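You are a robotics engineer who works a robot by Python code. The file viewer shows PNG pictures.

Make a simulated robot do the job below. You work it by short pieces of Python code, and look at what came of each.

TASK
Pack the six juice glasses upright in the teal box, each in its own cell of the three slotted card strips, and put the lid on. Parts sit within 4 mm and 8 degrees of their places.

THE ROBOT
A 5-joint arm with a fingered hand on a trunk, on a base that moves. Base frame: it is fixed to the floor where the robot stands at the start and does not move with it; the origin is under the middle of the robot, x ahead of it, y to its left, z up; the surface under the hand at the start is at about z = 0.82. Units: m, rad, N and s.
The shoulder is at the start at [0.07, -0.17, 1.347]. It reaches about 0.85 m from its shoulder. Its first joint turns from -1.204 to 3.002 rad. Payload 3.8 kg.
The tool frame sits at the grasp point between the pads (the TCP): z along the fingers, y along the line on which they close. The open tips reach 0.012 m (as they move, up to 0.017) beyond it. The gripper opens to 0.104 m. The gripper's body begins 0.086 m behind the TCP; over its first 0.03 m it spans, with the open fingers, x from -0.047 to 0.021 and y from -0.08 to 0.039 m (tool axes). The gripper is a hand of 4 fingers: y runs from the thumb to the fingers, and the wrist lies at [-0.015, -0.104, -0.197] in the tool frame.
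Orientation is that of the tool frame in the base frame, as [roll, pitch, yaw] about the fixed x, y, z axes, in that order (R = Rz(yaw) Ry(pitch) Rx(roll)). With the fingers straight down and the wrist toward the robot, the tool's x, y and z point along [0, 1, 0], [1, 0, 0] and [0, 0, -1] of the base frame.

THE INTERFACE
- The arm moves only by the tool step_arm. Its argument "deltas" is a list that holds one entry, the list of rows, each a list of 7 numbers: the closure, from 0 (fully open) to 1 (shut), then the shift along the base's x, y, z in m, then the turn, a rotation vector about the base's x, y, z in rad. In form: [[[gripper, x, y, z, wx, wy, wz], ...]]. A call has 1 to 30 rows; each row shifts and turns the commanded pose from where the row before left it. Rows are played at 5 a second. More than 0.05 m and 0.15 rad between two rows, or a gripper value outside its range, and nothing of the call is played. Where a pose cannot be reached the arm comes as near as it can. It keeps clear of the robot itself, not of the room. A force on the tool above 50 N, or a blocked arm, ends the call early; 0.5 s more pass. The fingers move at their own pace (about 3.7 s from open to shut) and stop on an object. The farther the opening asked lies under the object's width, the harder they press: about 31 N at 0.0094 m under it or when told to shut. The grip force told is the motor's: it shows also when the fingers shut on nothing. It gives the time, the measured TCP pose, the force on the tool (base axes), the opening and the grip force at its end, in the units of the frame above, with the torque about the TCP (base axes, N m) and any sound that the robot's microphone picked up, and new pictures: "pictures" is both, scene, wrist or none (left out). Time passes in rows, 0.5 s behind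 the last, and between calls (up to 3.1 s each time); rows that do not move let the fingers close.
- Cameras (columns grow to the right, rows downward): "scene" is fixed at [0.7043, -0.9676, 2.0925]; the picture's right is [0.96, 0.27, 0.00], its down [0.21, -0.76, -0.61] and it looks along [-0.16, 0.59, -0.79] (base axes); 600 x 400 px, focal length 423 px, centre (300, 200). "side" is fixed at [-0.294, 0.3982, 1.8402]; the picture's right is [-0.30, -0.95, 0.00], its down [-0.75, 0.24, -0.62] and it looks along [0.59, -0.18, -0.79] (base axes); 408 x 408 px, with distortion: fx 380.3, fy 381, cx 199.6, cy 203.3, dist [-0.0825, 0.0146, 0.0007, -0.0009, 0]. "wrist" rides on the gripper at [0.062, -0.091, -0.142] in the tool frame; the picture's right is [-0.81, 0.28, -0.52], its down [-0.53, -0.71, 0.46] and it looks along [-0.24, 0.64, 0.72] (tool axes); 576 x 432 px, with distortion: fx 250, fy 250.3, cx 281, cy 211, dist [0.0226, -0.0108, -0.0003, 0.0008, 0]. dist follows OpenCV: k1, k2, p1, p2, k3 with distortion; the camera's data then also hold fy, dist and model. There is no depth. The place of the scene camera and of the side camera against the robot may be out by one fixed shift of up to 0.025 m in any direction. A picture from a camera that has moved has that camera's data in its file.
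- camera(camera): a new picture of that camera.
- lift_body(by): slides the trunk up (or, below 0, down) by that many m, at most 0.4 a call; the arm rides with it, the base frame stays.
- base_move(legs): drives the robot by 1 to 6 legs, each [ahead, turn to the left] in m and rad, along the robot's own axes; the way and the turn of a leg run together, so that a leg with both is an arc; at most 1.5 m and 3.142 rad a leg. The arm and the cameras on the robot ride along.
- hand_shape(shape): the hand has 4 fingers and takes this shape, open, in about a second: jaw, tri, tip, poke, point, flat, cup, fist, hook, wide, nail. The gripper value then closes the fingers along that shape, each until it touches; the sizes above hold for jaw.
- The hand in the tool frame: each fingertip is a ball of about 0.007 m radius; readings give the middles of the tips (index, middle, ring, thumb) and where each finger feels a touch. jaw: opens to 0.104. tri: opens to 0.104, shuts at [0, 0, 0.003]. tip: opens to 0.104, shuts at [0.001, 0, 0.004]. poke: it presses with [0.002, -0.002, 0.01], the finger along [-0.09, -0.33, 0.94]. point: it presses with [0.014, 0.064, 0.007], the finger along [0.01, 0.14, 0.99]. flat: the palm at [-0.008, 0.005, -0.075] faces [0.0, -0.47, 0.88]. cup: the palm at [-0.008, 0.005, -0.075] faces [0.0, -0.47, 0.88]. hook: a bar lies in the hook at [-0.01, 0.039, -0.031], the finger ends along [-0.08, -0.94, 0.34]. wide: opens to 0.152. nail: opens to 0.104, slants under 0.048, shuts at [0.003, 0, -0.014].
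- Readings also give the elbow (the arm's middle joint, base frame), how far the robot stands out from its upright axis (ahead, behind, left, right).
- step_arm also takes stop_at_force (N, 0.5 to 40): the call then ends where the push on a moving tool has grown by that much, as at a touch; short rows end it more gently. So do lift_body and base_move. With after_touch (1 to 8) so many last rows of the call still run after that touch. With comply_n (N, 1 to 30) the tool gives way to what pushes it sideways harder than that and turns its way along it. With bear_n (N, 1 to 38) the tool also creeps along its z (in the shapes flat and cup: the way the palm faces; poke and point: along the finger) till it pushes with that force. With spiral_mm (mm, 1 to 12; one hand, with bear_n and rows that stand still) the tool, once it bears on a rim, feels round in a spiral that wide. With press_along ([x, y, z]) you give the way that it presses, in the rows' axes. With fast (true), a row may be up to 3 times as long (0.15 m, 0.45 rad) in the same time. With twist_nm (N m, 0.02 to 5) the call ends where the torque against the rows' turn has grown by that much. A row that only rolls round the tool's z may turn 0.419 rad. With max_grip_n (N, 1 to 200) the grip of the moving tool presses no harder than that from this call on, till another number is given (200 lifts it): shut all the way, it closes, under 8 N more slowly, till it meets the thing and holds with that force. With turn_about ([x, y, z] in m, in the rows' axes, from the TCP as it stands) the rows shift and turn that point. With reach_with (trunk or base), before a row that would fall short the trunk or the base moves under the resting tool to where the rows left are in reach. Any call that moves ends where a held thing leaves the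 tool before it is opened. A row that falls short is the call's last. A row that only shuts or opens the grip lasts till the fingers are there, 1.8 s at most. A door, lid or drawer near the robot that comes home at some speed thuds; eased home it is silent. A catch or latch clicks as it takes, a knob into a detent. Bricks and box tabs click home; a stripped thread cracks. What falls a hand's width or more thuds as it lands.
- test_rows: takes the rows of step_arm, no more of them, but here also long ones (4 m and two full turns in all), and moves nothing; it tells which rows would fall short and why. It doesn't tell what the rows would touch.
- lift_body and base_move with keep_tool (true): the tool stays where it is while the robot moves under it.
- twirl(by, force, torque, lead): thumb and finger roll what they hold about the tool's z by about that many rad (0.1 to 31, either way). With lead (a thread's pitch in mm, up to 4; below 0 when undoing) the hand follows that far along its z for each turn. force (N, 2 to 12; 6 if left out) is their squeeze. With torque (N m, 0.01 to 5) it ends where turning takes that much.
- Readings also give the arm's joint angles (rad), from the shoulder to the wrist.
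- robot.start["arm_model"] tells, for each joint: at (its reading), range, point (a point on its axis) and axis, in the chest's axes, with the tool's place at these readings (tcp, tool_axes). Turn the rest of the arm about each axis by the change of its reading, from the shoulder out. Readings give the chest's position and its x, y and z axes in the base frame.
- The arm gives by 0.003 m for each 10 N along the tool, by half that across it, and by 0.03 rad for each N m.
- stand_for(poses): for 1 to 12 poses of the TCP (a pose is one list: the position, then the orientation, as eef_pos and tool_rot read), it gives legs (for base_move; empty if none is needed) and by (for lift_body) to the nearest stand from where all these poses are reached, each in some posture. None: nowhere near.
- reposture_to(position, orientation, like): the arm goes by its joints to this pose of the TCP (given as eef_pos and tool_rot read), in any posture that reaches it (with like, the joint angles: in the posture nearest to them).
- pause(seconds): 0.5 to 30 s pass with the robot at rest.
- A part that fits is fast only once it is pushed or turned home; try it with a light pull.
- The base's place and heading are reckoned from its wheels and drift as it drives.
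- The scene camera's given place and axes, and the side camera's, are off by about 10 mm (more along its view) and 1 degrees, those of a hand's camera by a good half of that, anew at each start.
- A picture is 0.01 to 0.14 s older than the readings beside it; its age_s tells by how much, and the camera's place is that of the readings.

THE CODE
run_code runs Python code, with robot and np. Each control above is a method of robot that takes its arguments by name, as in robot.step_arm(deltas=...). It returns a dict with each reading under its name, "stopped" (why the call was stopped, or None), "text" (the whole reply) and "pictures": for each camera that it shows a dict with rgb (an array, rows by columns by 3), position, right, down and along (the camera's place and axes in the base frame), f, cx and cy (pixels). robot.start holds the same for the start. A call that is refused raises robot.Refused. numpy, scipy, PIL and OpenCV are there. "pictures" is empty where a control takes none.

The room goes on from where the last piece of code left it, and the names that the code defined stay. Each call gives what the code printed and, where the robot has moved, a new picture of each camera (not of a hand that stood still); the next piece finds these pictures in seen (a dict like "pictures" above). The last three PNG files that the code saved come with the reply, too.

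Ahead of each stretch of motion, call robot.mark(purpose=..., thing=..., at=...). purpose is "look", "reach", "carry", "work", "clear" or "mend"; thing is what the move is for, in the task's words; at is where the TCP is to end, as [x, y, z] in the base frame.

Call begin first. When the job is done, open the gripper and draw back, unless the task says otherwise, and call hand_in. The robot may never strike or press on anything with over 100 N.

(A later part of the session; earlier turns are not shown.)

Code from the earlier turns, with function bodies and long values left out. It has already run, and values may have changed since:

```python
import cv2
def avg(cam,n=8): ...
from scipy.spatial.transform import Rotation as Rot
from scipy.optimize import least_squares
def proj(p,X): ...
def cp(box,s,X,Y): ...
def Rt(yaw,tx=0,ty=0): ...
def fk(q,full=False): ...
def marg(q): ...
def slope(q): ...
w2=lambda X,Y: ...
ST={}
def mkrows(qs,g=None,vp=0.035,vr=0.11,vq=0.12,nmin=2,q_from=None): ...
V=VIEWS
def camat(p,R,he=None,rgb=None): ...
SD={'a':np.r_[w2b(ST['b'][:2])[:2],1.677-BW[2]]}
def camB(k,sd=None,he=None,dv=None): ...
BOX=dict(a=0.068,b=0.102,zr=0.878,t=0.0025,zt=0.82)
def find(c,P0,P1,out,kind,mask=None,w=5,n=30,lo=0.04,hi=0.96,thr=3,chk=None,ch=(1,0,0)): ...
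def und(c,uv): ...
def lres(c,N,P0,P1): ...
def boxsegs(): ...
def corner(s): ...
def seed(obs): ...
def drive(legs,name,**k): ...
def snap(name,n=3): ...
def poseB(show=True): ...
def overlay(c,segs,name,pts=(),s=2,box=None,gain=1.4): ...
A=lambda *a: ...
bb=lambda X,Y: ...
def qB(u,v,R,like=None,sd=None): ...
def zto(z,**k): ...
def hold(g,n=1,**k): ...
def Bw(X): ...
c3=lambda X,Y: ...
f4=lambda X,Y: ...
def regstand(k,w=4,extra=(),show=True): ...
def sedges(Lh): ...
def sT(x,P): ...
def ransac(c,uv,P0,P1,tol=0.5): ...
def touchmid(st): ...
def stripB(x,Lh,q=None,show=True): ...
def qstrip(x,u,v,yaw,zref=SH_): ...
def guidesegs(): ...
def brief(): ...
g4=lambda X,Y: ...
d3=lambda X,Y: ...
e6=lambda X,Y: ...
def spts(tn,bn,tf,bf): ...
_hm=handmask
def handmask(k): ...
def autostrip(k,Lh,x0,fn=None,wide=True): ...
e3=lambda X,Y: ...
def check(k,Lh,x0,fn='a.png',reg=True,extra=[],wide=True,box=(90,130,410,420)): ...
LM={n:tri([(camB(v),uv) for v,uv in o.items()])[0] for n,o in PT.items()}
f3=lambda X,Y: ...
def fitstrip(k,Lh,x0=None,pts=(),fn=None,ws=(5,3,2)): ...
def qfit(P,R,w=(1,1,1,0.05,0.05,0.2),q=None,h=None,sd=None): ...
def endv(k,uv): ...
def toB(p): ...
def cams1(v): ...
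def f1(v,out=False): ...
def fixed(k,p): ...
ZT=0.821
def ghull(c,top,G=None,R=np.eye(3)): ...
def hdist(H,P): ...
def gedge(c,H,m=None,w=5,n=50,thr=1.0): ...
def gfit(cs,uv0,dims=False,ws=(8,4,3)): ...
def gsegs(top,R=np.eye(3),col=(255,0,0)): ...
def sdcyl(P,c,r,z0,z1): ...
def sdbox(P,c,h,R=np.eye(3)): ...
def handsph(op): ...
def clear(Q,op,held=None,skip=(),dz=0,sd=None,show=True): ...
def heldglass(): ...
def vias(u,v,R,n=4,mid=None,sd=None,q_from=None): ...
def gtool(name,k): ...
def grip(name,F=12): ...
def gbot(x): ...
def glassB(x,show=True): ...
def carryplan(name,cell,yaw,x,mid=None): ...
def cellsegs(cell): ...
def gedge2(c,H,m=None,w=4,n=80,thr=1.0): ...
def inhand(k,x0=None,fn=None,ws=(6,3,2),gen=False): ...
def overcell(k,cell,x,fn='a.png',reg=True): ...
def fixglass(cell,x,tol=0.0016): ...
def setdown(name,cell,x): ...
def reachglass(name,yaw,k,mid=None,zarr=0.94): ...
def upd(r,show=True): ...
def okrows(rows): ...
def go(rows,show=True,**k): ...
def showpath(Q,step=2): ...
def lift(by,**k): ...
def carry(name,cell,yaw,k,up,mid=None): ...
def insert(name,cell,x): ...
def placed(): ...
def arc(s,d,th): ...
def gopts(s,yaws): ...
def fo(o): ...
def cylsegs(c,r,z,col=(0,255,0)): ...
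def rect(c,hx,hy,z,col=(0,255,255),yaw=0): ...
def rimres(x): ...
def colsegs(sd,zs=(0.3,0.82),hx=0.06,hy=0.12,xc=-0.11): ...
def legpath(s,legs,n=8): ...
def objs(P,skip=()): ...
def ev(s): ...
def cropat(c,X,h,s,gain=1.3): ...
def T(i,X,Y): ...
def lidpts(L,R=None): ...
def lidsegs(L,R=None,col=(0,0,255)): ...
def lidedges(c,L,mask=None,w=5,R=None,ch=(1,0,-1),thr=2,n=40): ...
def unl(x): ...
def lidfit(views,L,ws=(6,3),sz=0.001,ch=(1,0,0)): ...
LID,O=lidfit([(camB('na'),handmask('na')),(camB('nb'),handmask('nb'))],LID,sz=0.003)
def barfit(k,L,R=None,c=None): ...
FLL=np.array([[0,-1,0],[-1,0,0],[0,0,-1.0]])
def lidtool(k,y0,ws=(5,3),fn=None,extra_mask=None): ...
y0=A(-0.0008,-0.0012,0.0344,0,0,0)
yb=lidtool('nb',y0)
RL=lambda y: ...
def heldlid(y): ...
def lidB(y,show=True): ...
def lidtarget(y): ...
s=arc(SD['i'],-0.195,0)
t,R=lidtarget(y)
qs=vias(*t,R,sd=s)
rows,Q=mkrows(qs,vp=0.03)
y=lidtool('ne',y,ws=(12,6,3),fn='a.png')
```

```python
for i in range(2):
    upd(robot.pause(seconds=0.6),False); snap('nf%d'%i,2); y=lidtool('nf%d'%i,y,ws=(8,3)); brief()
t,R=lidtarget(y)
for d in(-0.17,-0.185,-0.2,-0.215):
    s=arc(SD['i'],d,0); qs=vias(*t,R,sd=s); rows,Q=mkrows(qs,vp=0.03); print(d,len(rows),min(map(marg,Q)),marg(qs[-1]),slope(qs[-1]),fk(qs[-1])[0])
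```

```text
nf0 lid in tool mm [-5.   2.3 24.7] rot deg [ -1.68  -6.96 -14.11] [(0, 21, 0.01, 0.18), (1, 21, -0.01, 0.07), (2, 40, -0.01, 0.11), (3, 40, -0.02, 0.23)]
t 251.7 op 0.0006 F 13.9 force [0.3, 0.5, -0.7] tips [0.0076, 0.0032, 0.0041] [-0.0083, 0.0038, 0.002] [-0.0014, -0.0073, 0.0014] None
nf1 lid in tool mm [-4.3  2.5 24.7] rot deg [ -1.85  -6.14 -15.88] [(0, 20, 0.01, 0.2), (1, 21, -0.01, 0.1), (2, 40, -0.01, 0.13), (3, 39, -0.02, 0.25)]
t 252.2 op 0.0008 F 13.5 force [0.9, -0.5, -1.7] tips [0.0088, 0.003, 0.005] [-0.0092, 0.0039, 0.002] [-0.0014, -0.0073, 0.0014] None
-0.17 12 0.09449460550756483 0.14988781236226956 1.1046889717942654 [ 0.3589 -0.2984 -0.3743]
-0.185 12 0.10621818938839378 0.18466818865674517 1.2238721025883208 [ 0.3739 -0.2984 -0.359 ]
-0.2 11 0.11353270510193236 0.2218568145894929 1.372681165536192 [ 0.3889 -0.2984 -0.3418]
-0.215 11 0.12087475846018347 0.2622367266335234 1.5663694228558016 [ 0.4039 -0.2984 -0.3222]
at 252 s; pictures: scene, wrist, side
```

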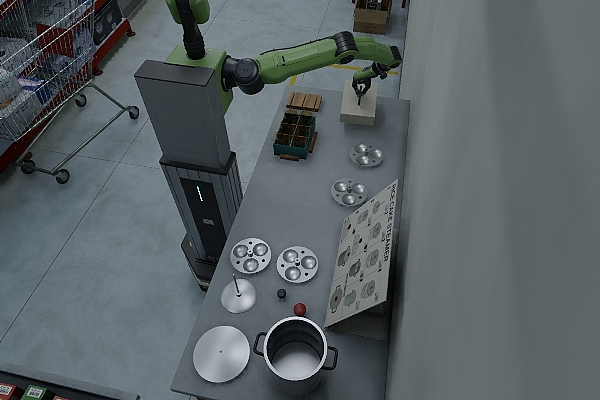

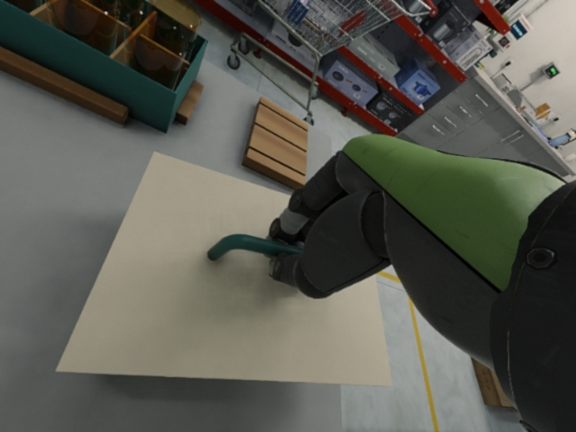

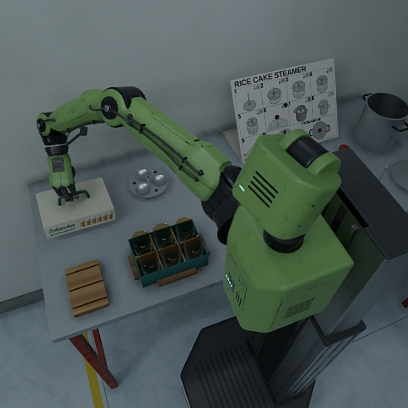

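```python
hold(1.0,1,max_grip_n=7,show=False); brief(); snap('ng',2); y=lidtool('ng',y,ws=(10,5,3))
lift(0.17); snap('nh',2); y=lidtool('nh',y,ws=(10,5,3)); assert not ST['stopped']
r=drive([[-0.195,0]],'j'); print(r['stopped']); brief(); snap('ni',3); y=lidtool('ni',y,ws=(10,5,3),fn='b.png'); lidB(y)
overlay(camB('ni'),boxsegs(),'a.png',s=2,gain=1.4)
```

```text
t 252.9 op 0.0001 F 8.7 force [-0.5, 0.3, -0.9] tips [0.0106, 0.004, 0.0039] [-0.0095, 0.0038, 0.0026] [-0.0007, -0.0072, 0.0019] None
ng lid in tool mm [-4.9  3.8 24.4] rot deg [ -2.53  -9.7  -19.05] [(0, 18, 0.01, 0.16), (1, 21, -0.01, 0.09), (2, 40, -0.01, 0.11), (3, 40, -0.02, 0.28)]
t 255.4 op 0.0001 F 6.7 force [0.3, 0.6, 0.1] tips [0.0083, 0.0033, 0.0041] [-0.0095, 0.0038, 0.0026] [0.0005, -0.0084, 0.0015] None
nh lid in tool mm [-4.2  3.6 24.7] rot deg [ -3.13  -8.33 -18.27] [(0, 16, 0.05, 0.22), (1, 21, -0.05, 0.18), (2, 40, 0.02, 0.21), (3, 40, -0.02, 0.22)]
clock: 257.5 | eef_pos: [0.5376, 0.3594, 1.1097] | tool_rot: [3.141, -0.002, -1.705] | force: [0.4, -0.1, -1.1] | wrist_torque: [0.0, 0.02, 0.02] | opening: 0.0001 | finger_force: 7.2 | fingertips: [[0.0083, 0.0033, 0.0041], [-0.0095, 0.0038, 0.0026], [-0.0252, -0.0037, -0.0671], [0.0005, -0.0084, 0.0015]] | touch: [[0.0077, 0.0023, -0.0043], [-0.0091, 0.0062, -0.005], -, [0.0028, -0.0056, -0.005]] | joint angles: [-1.019, 2.059, 0.0, 0.923, 0.0, 1.379, 0.876] | trunk travel left (down, up): [-0.832, 0.108] | robot x, y, heading: [0.0318, -0.0934, 1.647]
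odo [-0.1805  0.0001  0.007 ] stand [-0.3029 -0.3672  1.5636]
None
t 257.5 op 0.0001 F 7.2 force [0.4, -0.1, -1.1] tips [0.0083, 0.0033, 0.0041] [-0.0095, 0.0038, 0.0026] [0.0005, -0.0084, 0.0015] None
ni lid in tool mm [-4.3  3.5 24.4] rot deg [ -3.23  -8.14 -18.31] [(0, 19, 0.05, 0.21), (1, 22, -0.05, 0.22), (2, 36, 0.02, 0.16), (3, 38, -0.01, 0.24)]
lid top [ 233.1   48.7 1087. ] mouth [ 230.5   56.2 1035.6] rot deg [8.44 2.37 6.11]
at 258 s; pictures: scene, wrist, side, b.png, a.png
```

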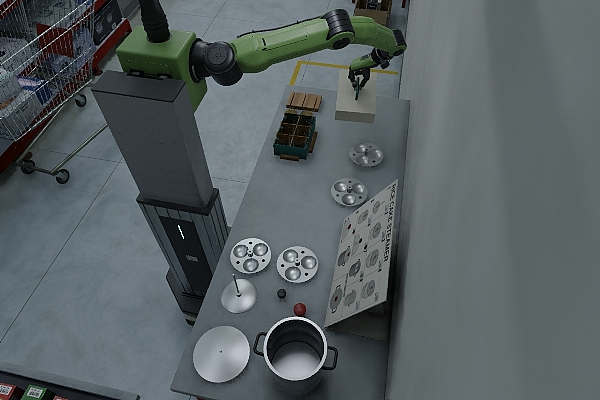

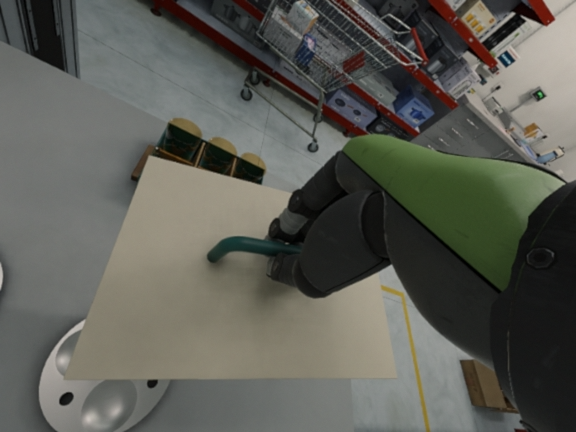

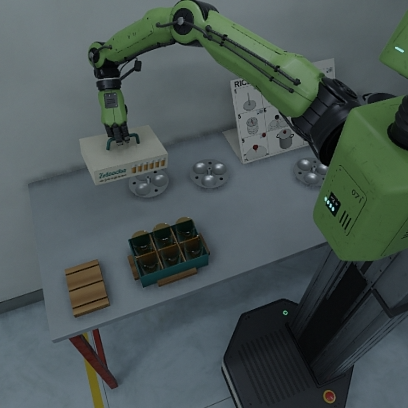

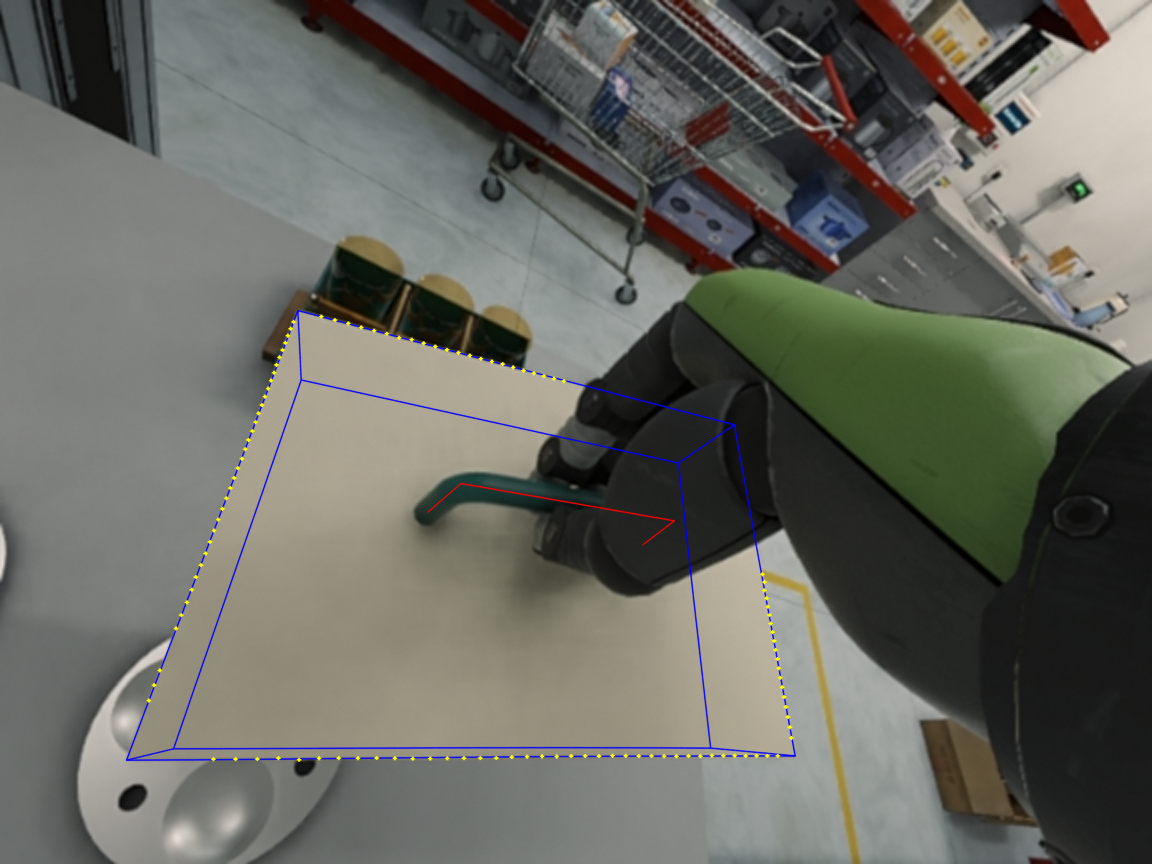

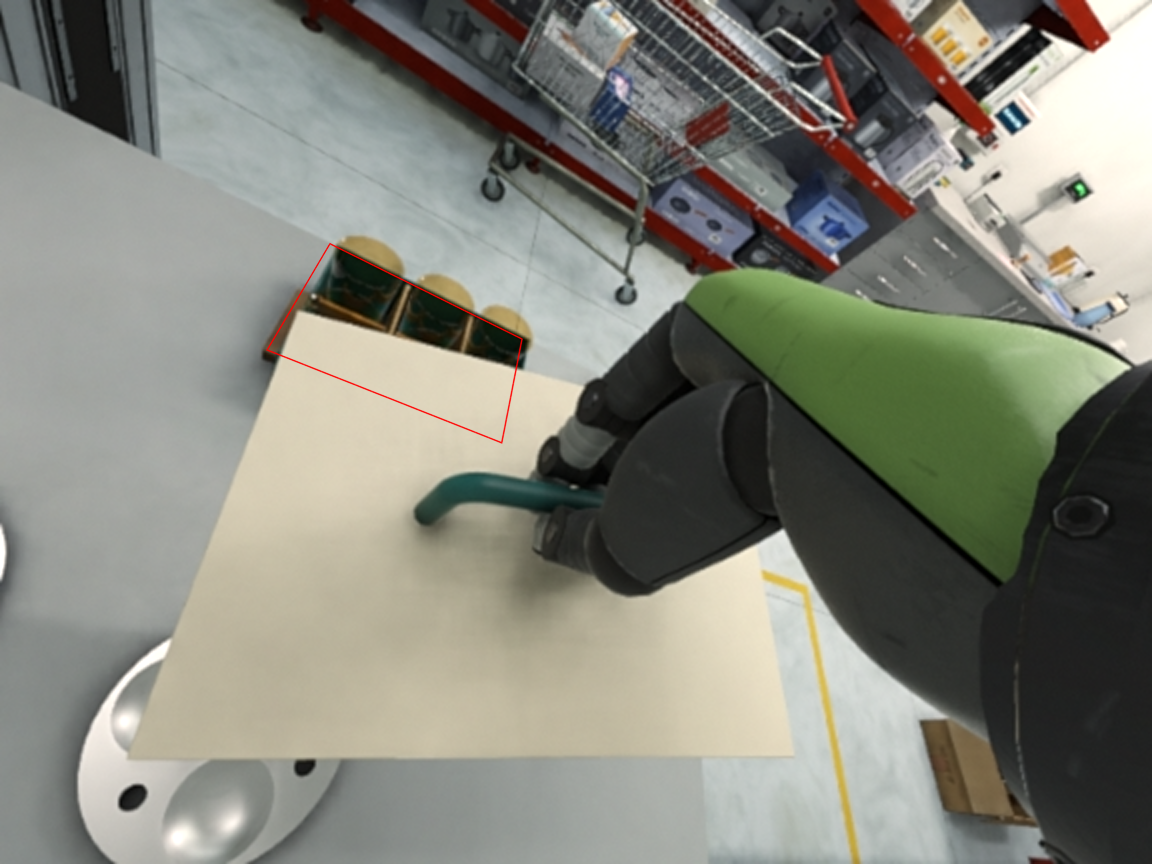

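```python
seed([('ni',(-1,-1),w2(337,245)),('ni',(-1,1),w2(531,339))])
bI=(125,110,275,195)
overlay(camB('ni'),[],'a.png',[proj(camB('ni'),X)[0] for X in[corner((-1,-1)),corner((-1,1)),LM['st0'],LM['gd-'],LM['gd+']]],s=8,box=bI,gain=2.0)
bN=(0,40,200,205)
overlay(camB('na'),[],'b.png',[proj(camB('na'),X)[0] for X in[corner((-1,-1)),corner((-1,1)),corner((1,1)),LM['st0'],LM['gd-'],LM['gd+']]],s=6,box=bN,gain=2.0)
for k in('na','nh','ni'): print(k,[(proj(camB(k),LM[n])[0]*2+0.5).round(1) for n in('wh1','wh2')])
```

```text
seed [-0.3029 -0.3672  1.5636] [-0.3032 -0.3721  1.5529] [ 1.   0.6 -1.6 -0.3]
na [array([451.6, 161.2]), array([472. , 131.9])]
nh [array([450.2, 162.7]), array([470.5, 133.5])]
ni [array([490.8, 187.2]), array([507.3, 156.8])]
at 258 s; pictures: a.png, b.png
```

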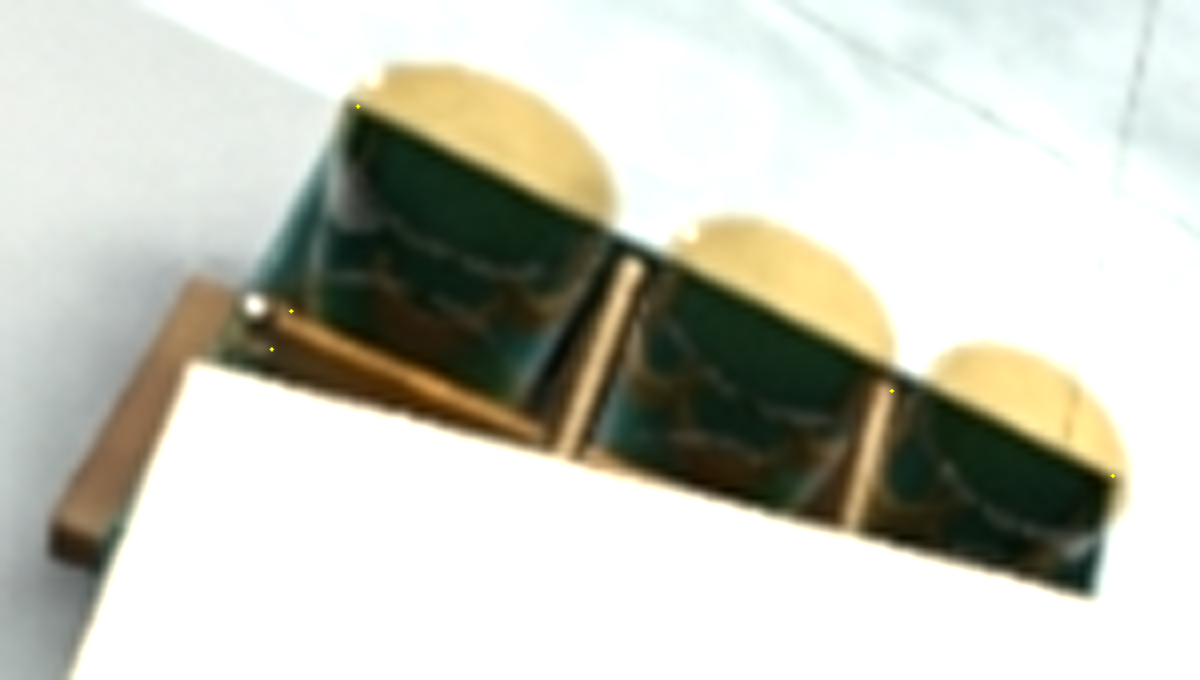

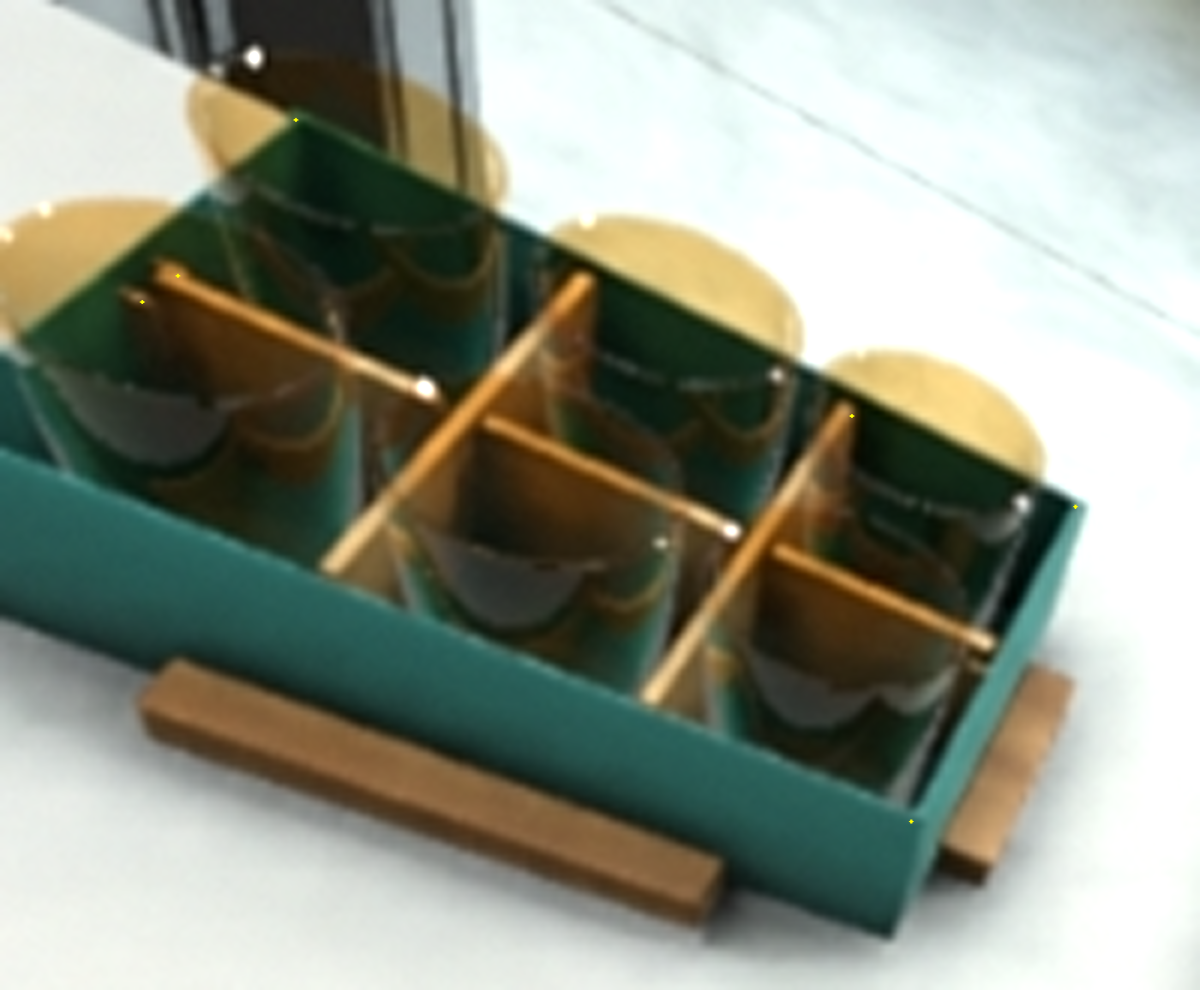

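```python
obs=[(corner((-1,-1)),cp(bI,8,352,100)),(corner((-1,1)),cp(bI,8,1116,479)),(LM['st0'],cp(bI,8,887,388)),(LM['wh1'],w2(492,188.5))]
r=least_squares(lambda x:np.concatenate([proj(camB('ni',x),X)[0]-uv for X,uv in obs]),SD['j'],x_scale=0.01); print(SD['j'],r.x,r.fun.round(1)); SD['j']=r.x; lidB(y)
pS=fixed('S',avg('scene',12)); pD=fixed('D',avg('side',12)); REF={'S':pS,'D':pD}
def cuboid(c,a,b,z0,z1,R=np.eye(3)): return np.array([[c+R@A(sx*a,sy*b,z) for sx,sy in((1,1),(-1,1),(-1,-1),(1,-1))] for z in(z1,z0)])
def csegs(P,col=(255,0,0)): return [(P[k,i],P[k,(i+1)%4],col) for k in(0,1) for i in range(4)]+[(P[0,i],P[1,i],col) for i in range(4)]
PB=cuboid(A(0,0,0),0.069,0.103,ZT,0.872)
overlay(pS,boxsegs()+csegs(PB)[4:],'a.png',s=16,box=(265,103,325,168),gain=2)
overlay(pD,boxsegs()+csegs(PB)[4:],'b.png',s=12,box=(120,210,220,295),gain=2)
print(BOX)
```

```text
[-0.3032 -0.3721  1.5529] [-0.3013 -0.3725  1.558 ] [ 0.3  0.4 -0.8 -0.4  0.2  0.2  0.2 -0.1]
lid top [ 236.9   40.4 1087. ] mouth [ 234.4   47.9 1035.6] rot deg [8.44 2.35 5.78]
{'a': np.float64(0.06621135333466976), 'b': np.float64(0.09965566867715421), 'zr': np.float64(0.8817605542818047), 't': np.float64(0.0025), 'zt': 0.82}
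at 258 s; pictures: a.png, b.png
```

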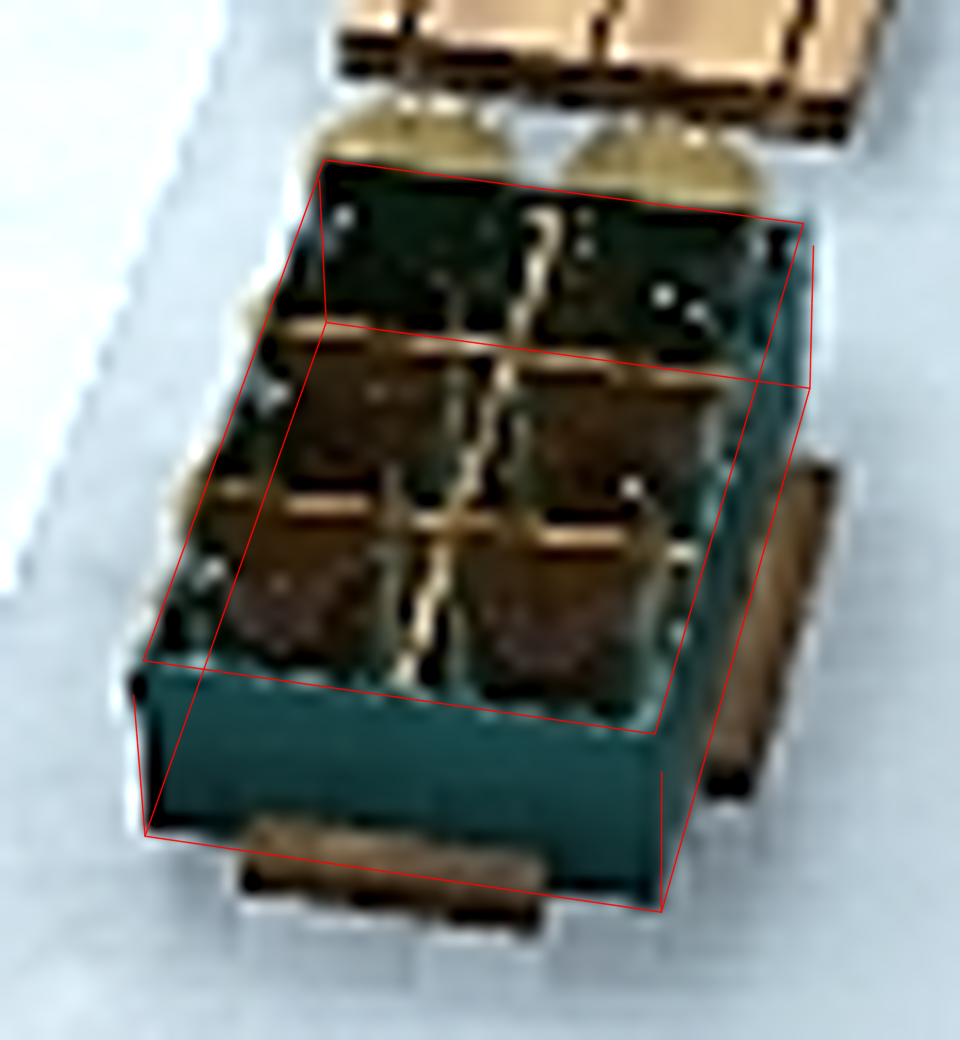

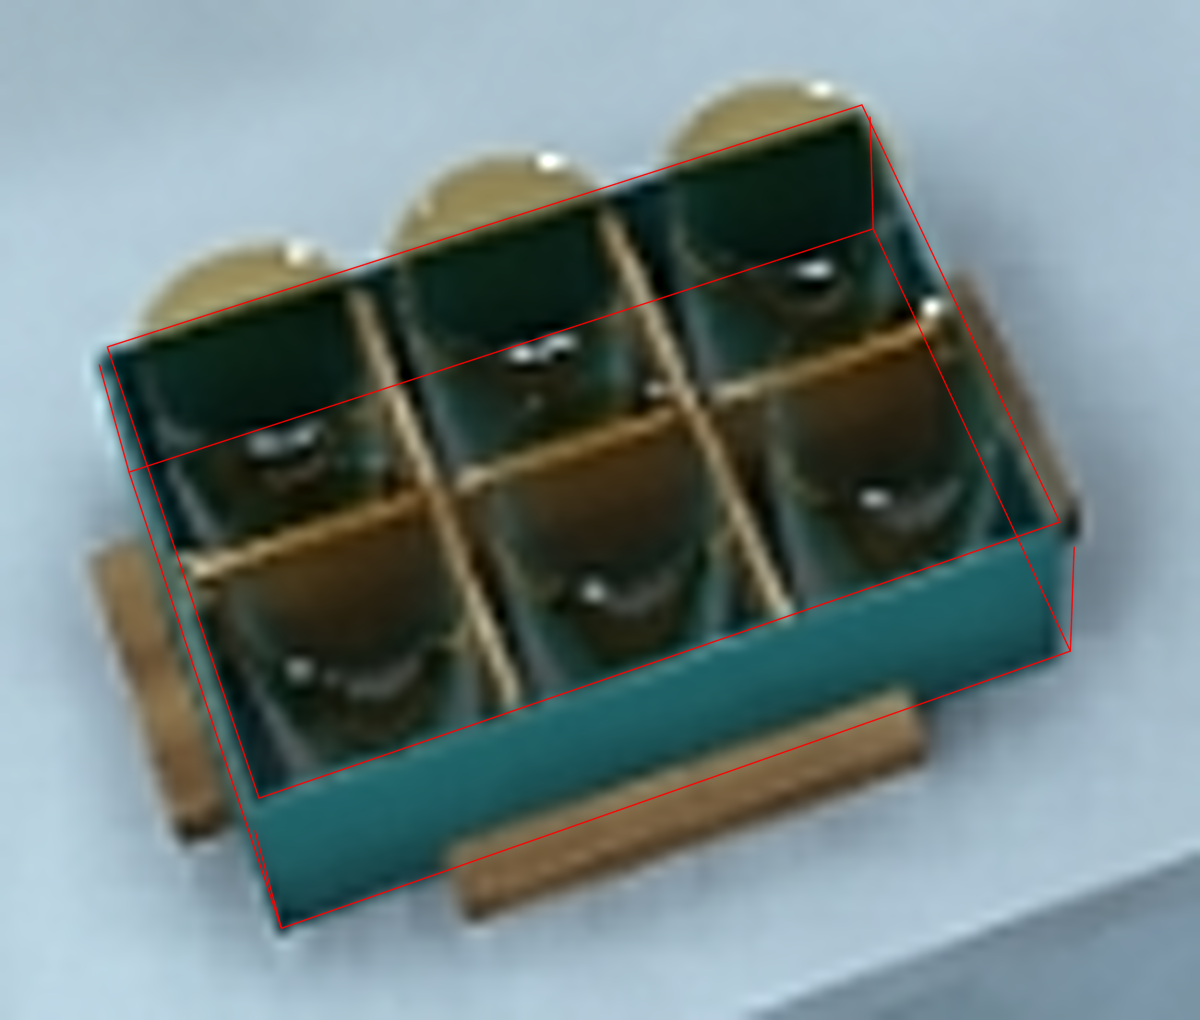

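```python
def shifted(c,d):
    c=dict(c); c['cx']=c['cx']+d[0]; c['cy']=c['cy']+d[1]; return c
def sdist(c,uv,P0,P1,out):
    e=lres(c,und(c,uv),P0,P1); M=(P0+P1)/2+np.array(out)*0.003; return e*np.sign(lres(c,und(c,proj(c,M)),P0,P1)[0])
def boxE(k,m):
    a,b,z=BOX['a']+0.0004,BOX['b']+0.0004,BOX['zr']; A_,B_=BOX['a']+m,BOX['b']+m
    if k=='S': return [(A(-a,-b,z),A(-a,b,z),(-1,0,0),[(0.03,0.97)]),(A(-a,b,z),A(a,b,z),(0,1,0),[(0.05,0.95)]),(A(A_,B_,ZT),A(A_,B_,0.87),(1,0,0),[(0.15,0.95)]),(A(A_,-B_,ZT),A(A_,B_,ZT),(1,0,0),[(0.03,0.17),(0.88,0.97)]),(A(-A_,-B_,ZT),A(A_,-B_,ZT),(0,-1,0),[(0.04,0.13),(0.84,0.95)]),(A(-A_,-B_,ZT),A(-A_,-B_,0.87),(-1,0,0),[(0.15,0.95)])]
    return [(A(a,-b,z),A(a,b,z),(1,0,0),[(0.03,0.97)]),(A(-a,-b,z),A(a,-b,z),(0,-1,0),[(0.7,0.95)]),(A(-A_,-B_,ZT),A(-A_,-B_,0.87),(0,-1,0),[(0.15,0.8)]),(A(-A_,-B_,ZT),A(-A_,B_,ZT),(-1,0,0),[(0.03,0.15),(0.82,0.97)]),(A(-A_,B_,ZT),A(A_,B_,ZT),(0,1,0),[(0.04,0.17),(0.9,0.98)]),(A(A_,B_,ZT),A(A_,B_,0.87),(0,1,0),[(0.1,0.9)])]
EB={k:[np.vstack([find(REF[k],P0,P1,out,1,None,2,n=max(4,int((hi-lo)*25)),lo=lo,hi=hi,thr=2) for lo,hi in rg]) for P0,P1,out,rg in boxE(k,0.0025)] for k in'SD'}
def fb(x,sep=False):
    o=[(sdist(shifted(REF[k],x[3*i:3*i+2]),uv,P0,P1,out)-x[3*i+2]) for i,k in enumerate('SD') for (P0,P1,out,rg),uv in zip(boxE(k,x[6]),EB[k])]
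    return o if sep else np.r_[np.concatenate([e/0.15/np.sqrt(len(e)/2) for e in o]),(x[6]-0.0025)/0.001]
r=least_squares(fb,A(0,0,0,0,0,0,0.0025),x_scale=[1,1,1,1,1,1,0.002],loss='soft_l1'); print(r.x,[(len(e),round(float(e.mean()),2)) for e in fb(r.x,True)]); FO={'S':r.x[:2],'D':r.x[3:5]}; BM=r.x[6]
overlay(shifted(pS,FO['S']),lidsegs(dict(LID,c=lidB(y,False)[0]),Rot.from_rotvec(lidB(y,False)[2]).as_matrix()),'a.png',s=14,box=(320,60,390,130),gain=1.6)
overlay(shifted(pD,FO['D']),lidsegs(dict(LID,c=lidB(y,False)[0]),Rot.from_rotvec(lidB(y,False)[2]).as_matrix()),'b.png',s=10,box=(70,110,180,195),gain=1.6)
```

```text
[-0.0816 -0.1379  0.089  -0.2431  0.7294  0.0849  0.0015] [(23, -0.0), (22, -0.04), (20, 0.06), (8, -0.02), (8, -0.05), (20, 0.05), (23, 0.06), (6, -0.01), (16, -0.06), (8, 0.09), (8, -0.05), (20, -0.07)]
at 258 s; pictures: a.png, b.png
```

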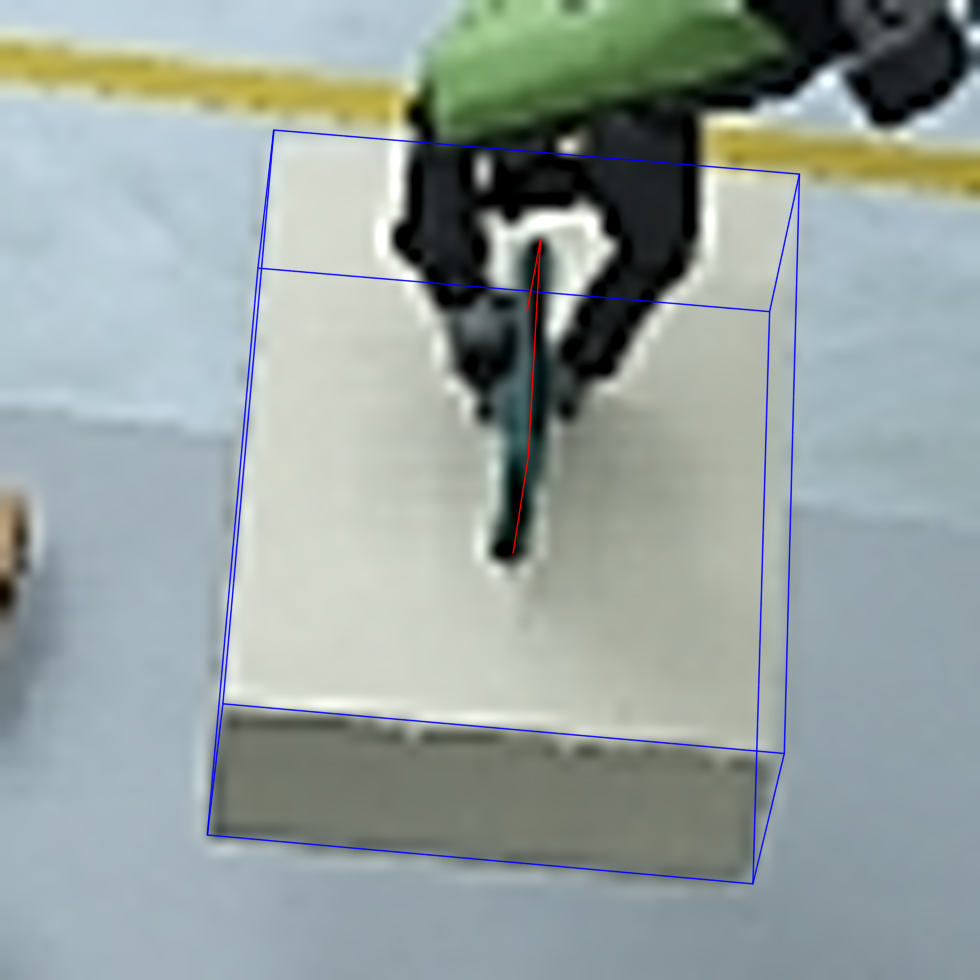

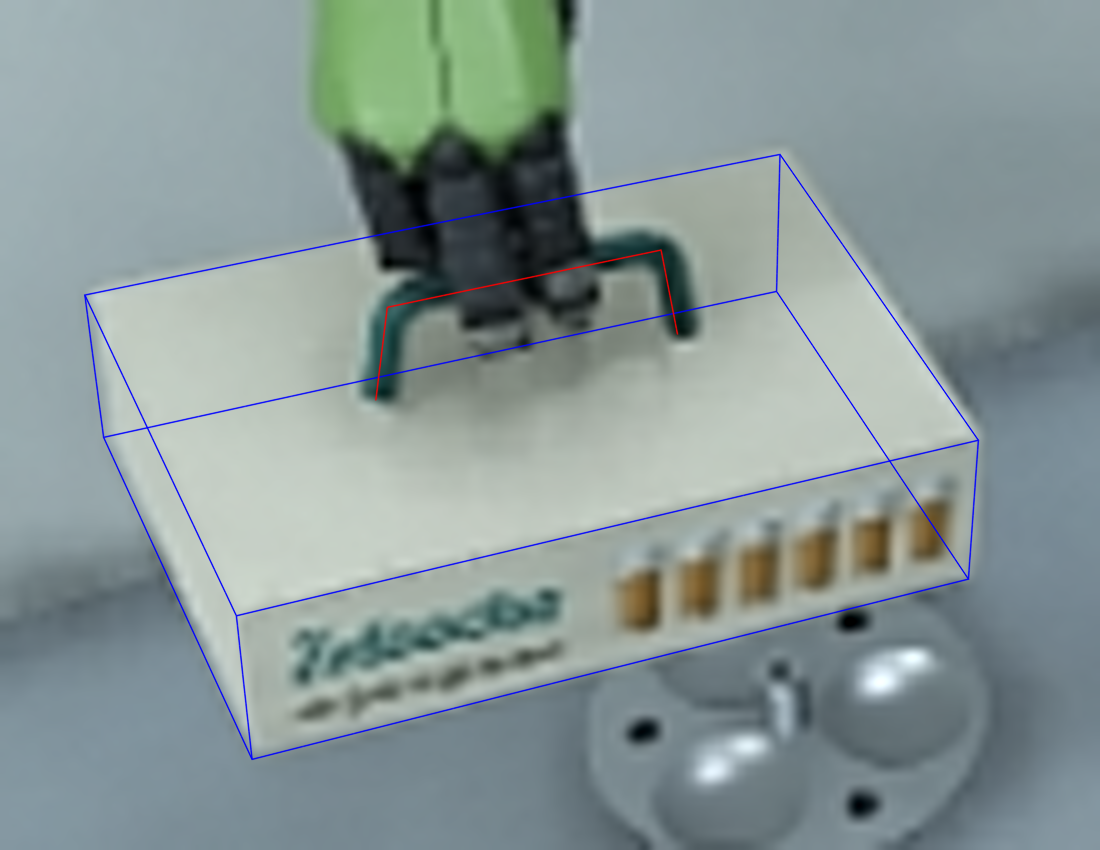

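```python
t,R=lidtarget(y); qs=vias(*t,R); rows,Q=mkrows(qs,vp=0.03); print(len(rows),min(map(marg,Q)),marg(qs[-1]),slope(qs[-1]))
cl=clear(Q,0.0,heldlid(y),skip=('lid',))
if cl<0.012:
    for mid in[(0,0.01),(0,0.02),(0,0.03)]:
        qs=vias(*t,R,mid=mid); rows,Q=mkrows(qs,vp=0.03); cl=clear(Q,0.0,heldlid(y),skip=('lid',))
        if cl>0.012: break
showpath(Q,2)
```

```text
12 0.1025947361301518 0.17710129630481786 1.2244325661396536
clearance [('g2', (0.0137, 8, 40)), ('g4', (0.0161, 9, 36)), ('g5', (0.0182, 9, 33))]
[0.538 0.361 1.112] tilt 0.0 yaw 172.4 m 0.13
[0.518 0.357 1.083] tilt 0.9 yaw 172.0 m 0.12
[0.48  0.347 1.045] tilt 2.1 yaw 171.0 m 0.10
[0.434 0.337 1.02 ] tilt 3.7 yaw 169.9 m 0.10
[0.385 0.324 1.007] tilt 5.7 yaw 168.7 m 0.11
[0.334 0.311 1.011] tilt 7.6 yaw 167.6 m 0.14
[0.303 0.304 1.021] tilt 8.7 yaw 166.9 m 0.18
[0.303 0.304 1.021] tilt 8.7 yaw 166.9 m 0.18
at 258 s; pictures: none, as the robot has not moved
```

```python
go(rows,False); brief(); print(ST['short']); snap('oa',3); y=lidtool('oa',y,ws=(10,5,3),fn='c.png'); lidB(y)
def lidfix(y,fn=True,n=8):
    cams={k:shifted(fixed(k,avg(nm,n)),FO[k]) for k,nm in(('S','scene'),('D','side'))}
    t,b,e=lidB(y,False); z0=np.r_[t,e]; z=z0.copy()
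    def ed(z):
        R=Rot.from_rotvec(z[3:6]).as_matrix(); P=lidpts(dict(LID,c=z[:3]),R)
        return {'S':[(P[0,1],P[0,2],-R[:,0],-1),(P[0,0],P[0,1],R[:,1],-1),(P[0,2],P[0,3],-R[:,1],-1),(P[0,3],P[0,0],R[:,0],-1)],
                'D':[(P[0,3],P[0,0],R[:,0],-1),(P[0,2],P[0,3],-R[:,1],-1),(P[1,1],P[1,2],-R[:,0],-1),(P[1,0],P[1,1],R[:,1],-1),(P[0,1],P[0,2],-R[:,0],-1)]}
    z=np.r_[z,0,0]
    for w in(3,2):
        E={}
        for k in'SD':
            E[k]=[]
            for P0,P1,out,sg_ in ed(z)[k]:
                uv=find(cams[k],P0,P1,out,sg_,None,w,n=30,lo=0.06,hi=0.94,thr=1.5,chk=lambda a,b:a[0]>70)
                E[k].append(ransac(cams[k],uv,P0,P1,0.35)[0] if len(uv)>6 else np.zeros((0,2)))
        def f(z,sep=False):
            o=[(k,j,sdist(cams[k],uv,P0,P1,out)-z[6+i]) for i,k in enumerate('SD') for j,((P0,P1,out,_),uv) in enumerate(zip(ed(z)[k],E[k])) if len(uv)>6]
            return o if sep else np.r_[np.concatenate([e/0.15/np.sqrt(len(e)/2) for k,j,e in o]),(z[:6]-z0)/[0.005,0.005,0.0015,0.006,0.006,0.01],z[6:]/0.3]
        z=least_squares(f,z,x_scale=[0.002]*3+[0.02]*3+[1,1],loss='soft_l1').x
    R=Rot.from_rotvec(z[3:6]).as_matrix(); m=z[:3]-R[:,2]*LID['h']
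    print('fixed cams: top',(z[:3]*1000).round(1),'mouth',(m*1000).round(1),'rot',np.degrees(z[3:6]).round(2),'bias',z[6:].round(2),[(k,j,len(e),round(float(e.mean()),2)) for k,j,e in f(z,True)])
    if fn:
        for k,nm,h,s in(('S','a.png',42,12),('D','b.png',62,9)):
            u=proj(cams[k],(z[:3]+A(0,0,ZT))/2)[0].astype(int); overlay(cams[k],lidsegs(dict(LID,c=z[:3]),R)[:12]+boxsegs(),nm,np.vstack(E[k]),s=s,box=(u[0]-h,u[1]-h,u[0]+h,u[1]+h),gain=1.6)
    return z[:6],cams
zf,cams=lidfix(y)
```

```text
z window -0.003 0.004
t 260.3 op 0.0007 F 7.0 force [-0.2, 0.5, -0.5] tips [0.0083, 0.0033, 0.0041] [-0.0095, 0.0038, 0.0026] [-0.0009, -0.0083, 0.003] None
False
oa lid in tool mm [-4.5  4.1 24.2] rot deg [ -4.06  -8.78 -20.45] [(0, 17, 0.04, 0.18), (1, 22, -0.03, 0.14), (2, 40, 0.01, 0.12), (3, 40, -0.02, 0.19)]
lid top [ -1.4   0.9 995.4] mouth [ -2.    1.5 943.4] rot deg [0.74 0.64 2.13]
fixed cams: top [ -2.6   0.3 996.1] mouth [ -3.3   0.9 944.1] rot [0.67 0.72 1.99] bias [-0.03 -0.07] [('S', 0, 30, -0.07), ('S', 1, 13, 0.1), ('S', 2, 30, 0.01), ('S', 3, 22, -0.02), ('D', 0, 18, 0.03), ('D', 1, 30, -0.03), ('D', 2, 21, 0.14), ('D', 3, 30, -0.06), ('D', 4, 29, -0.07)]
at 260 s; pictures: scene, wrist, side, c.png, a.png, b.png
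```

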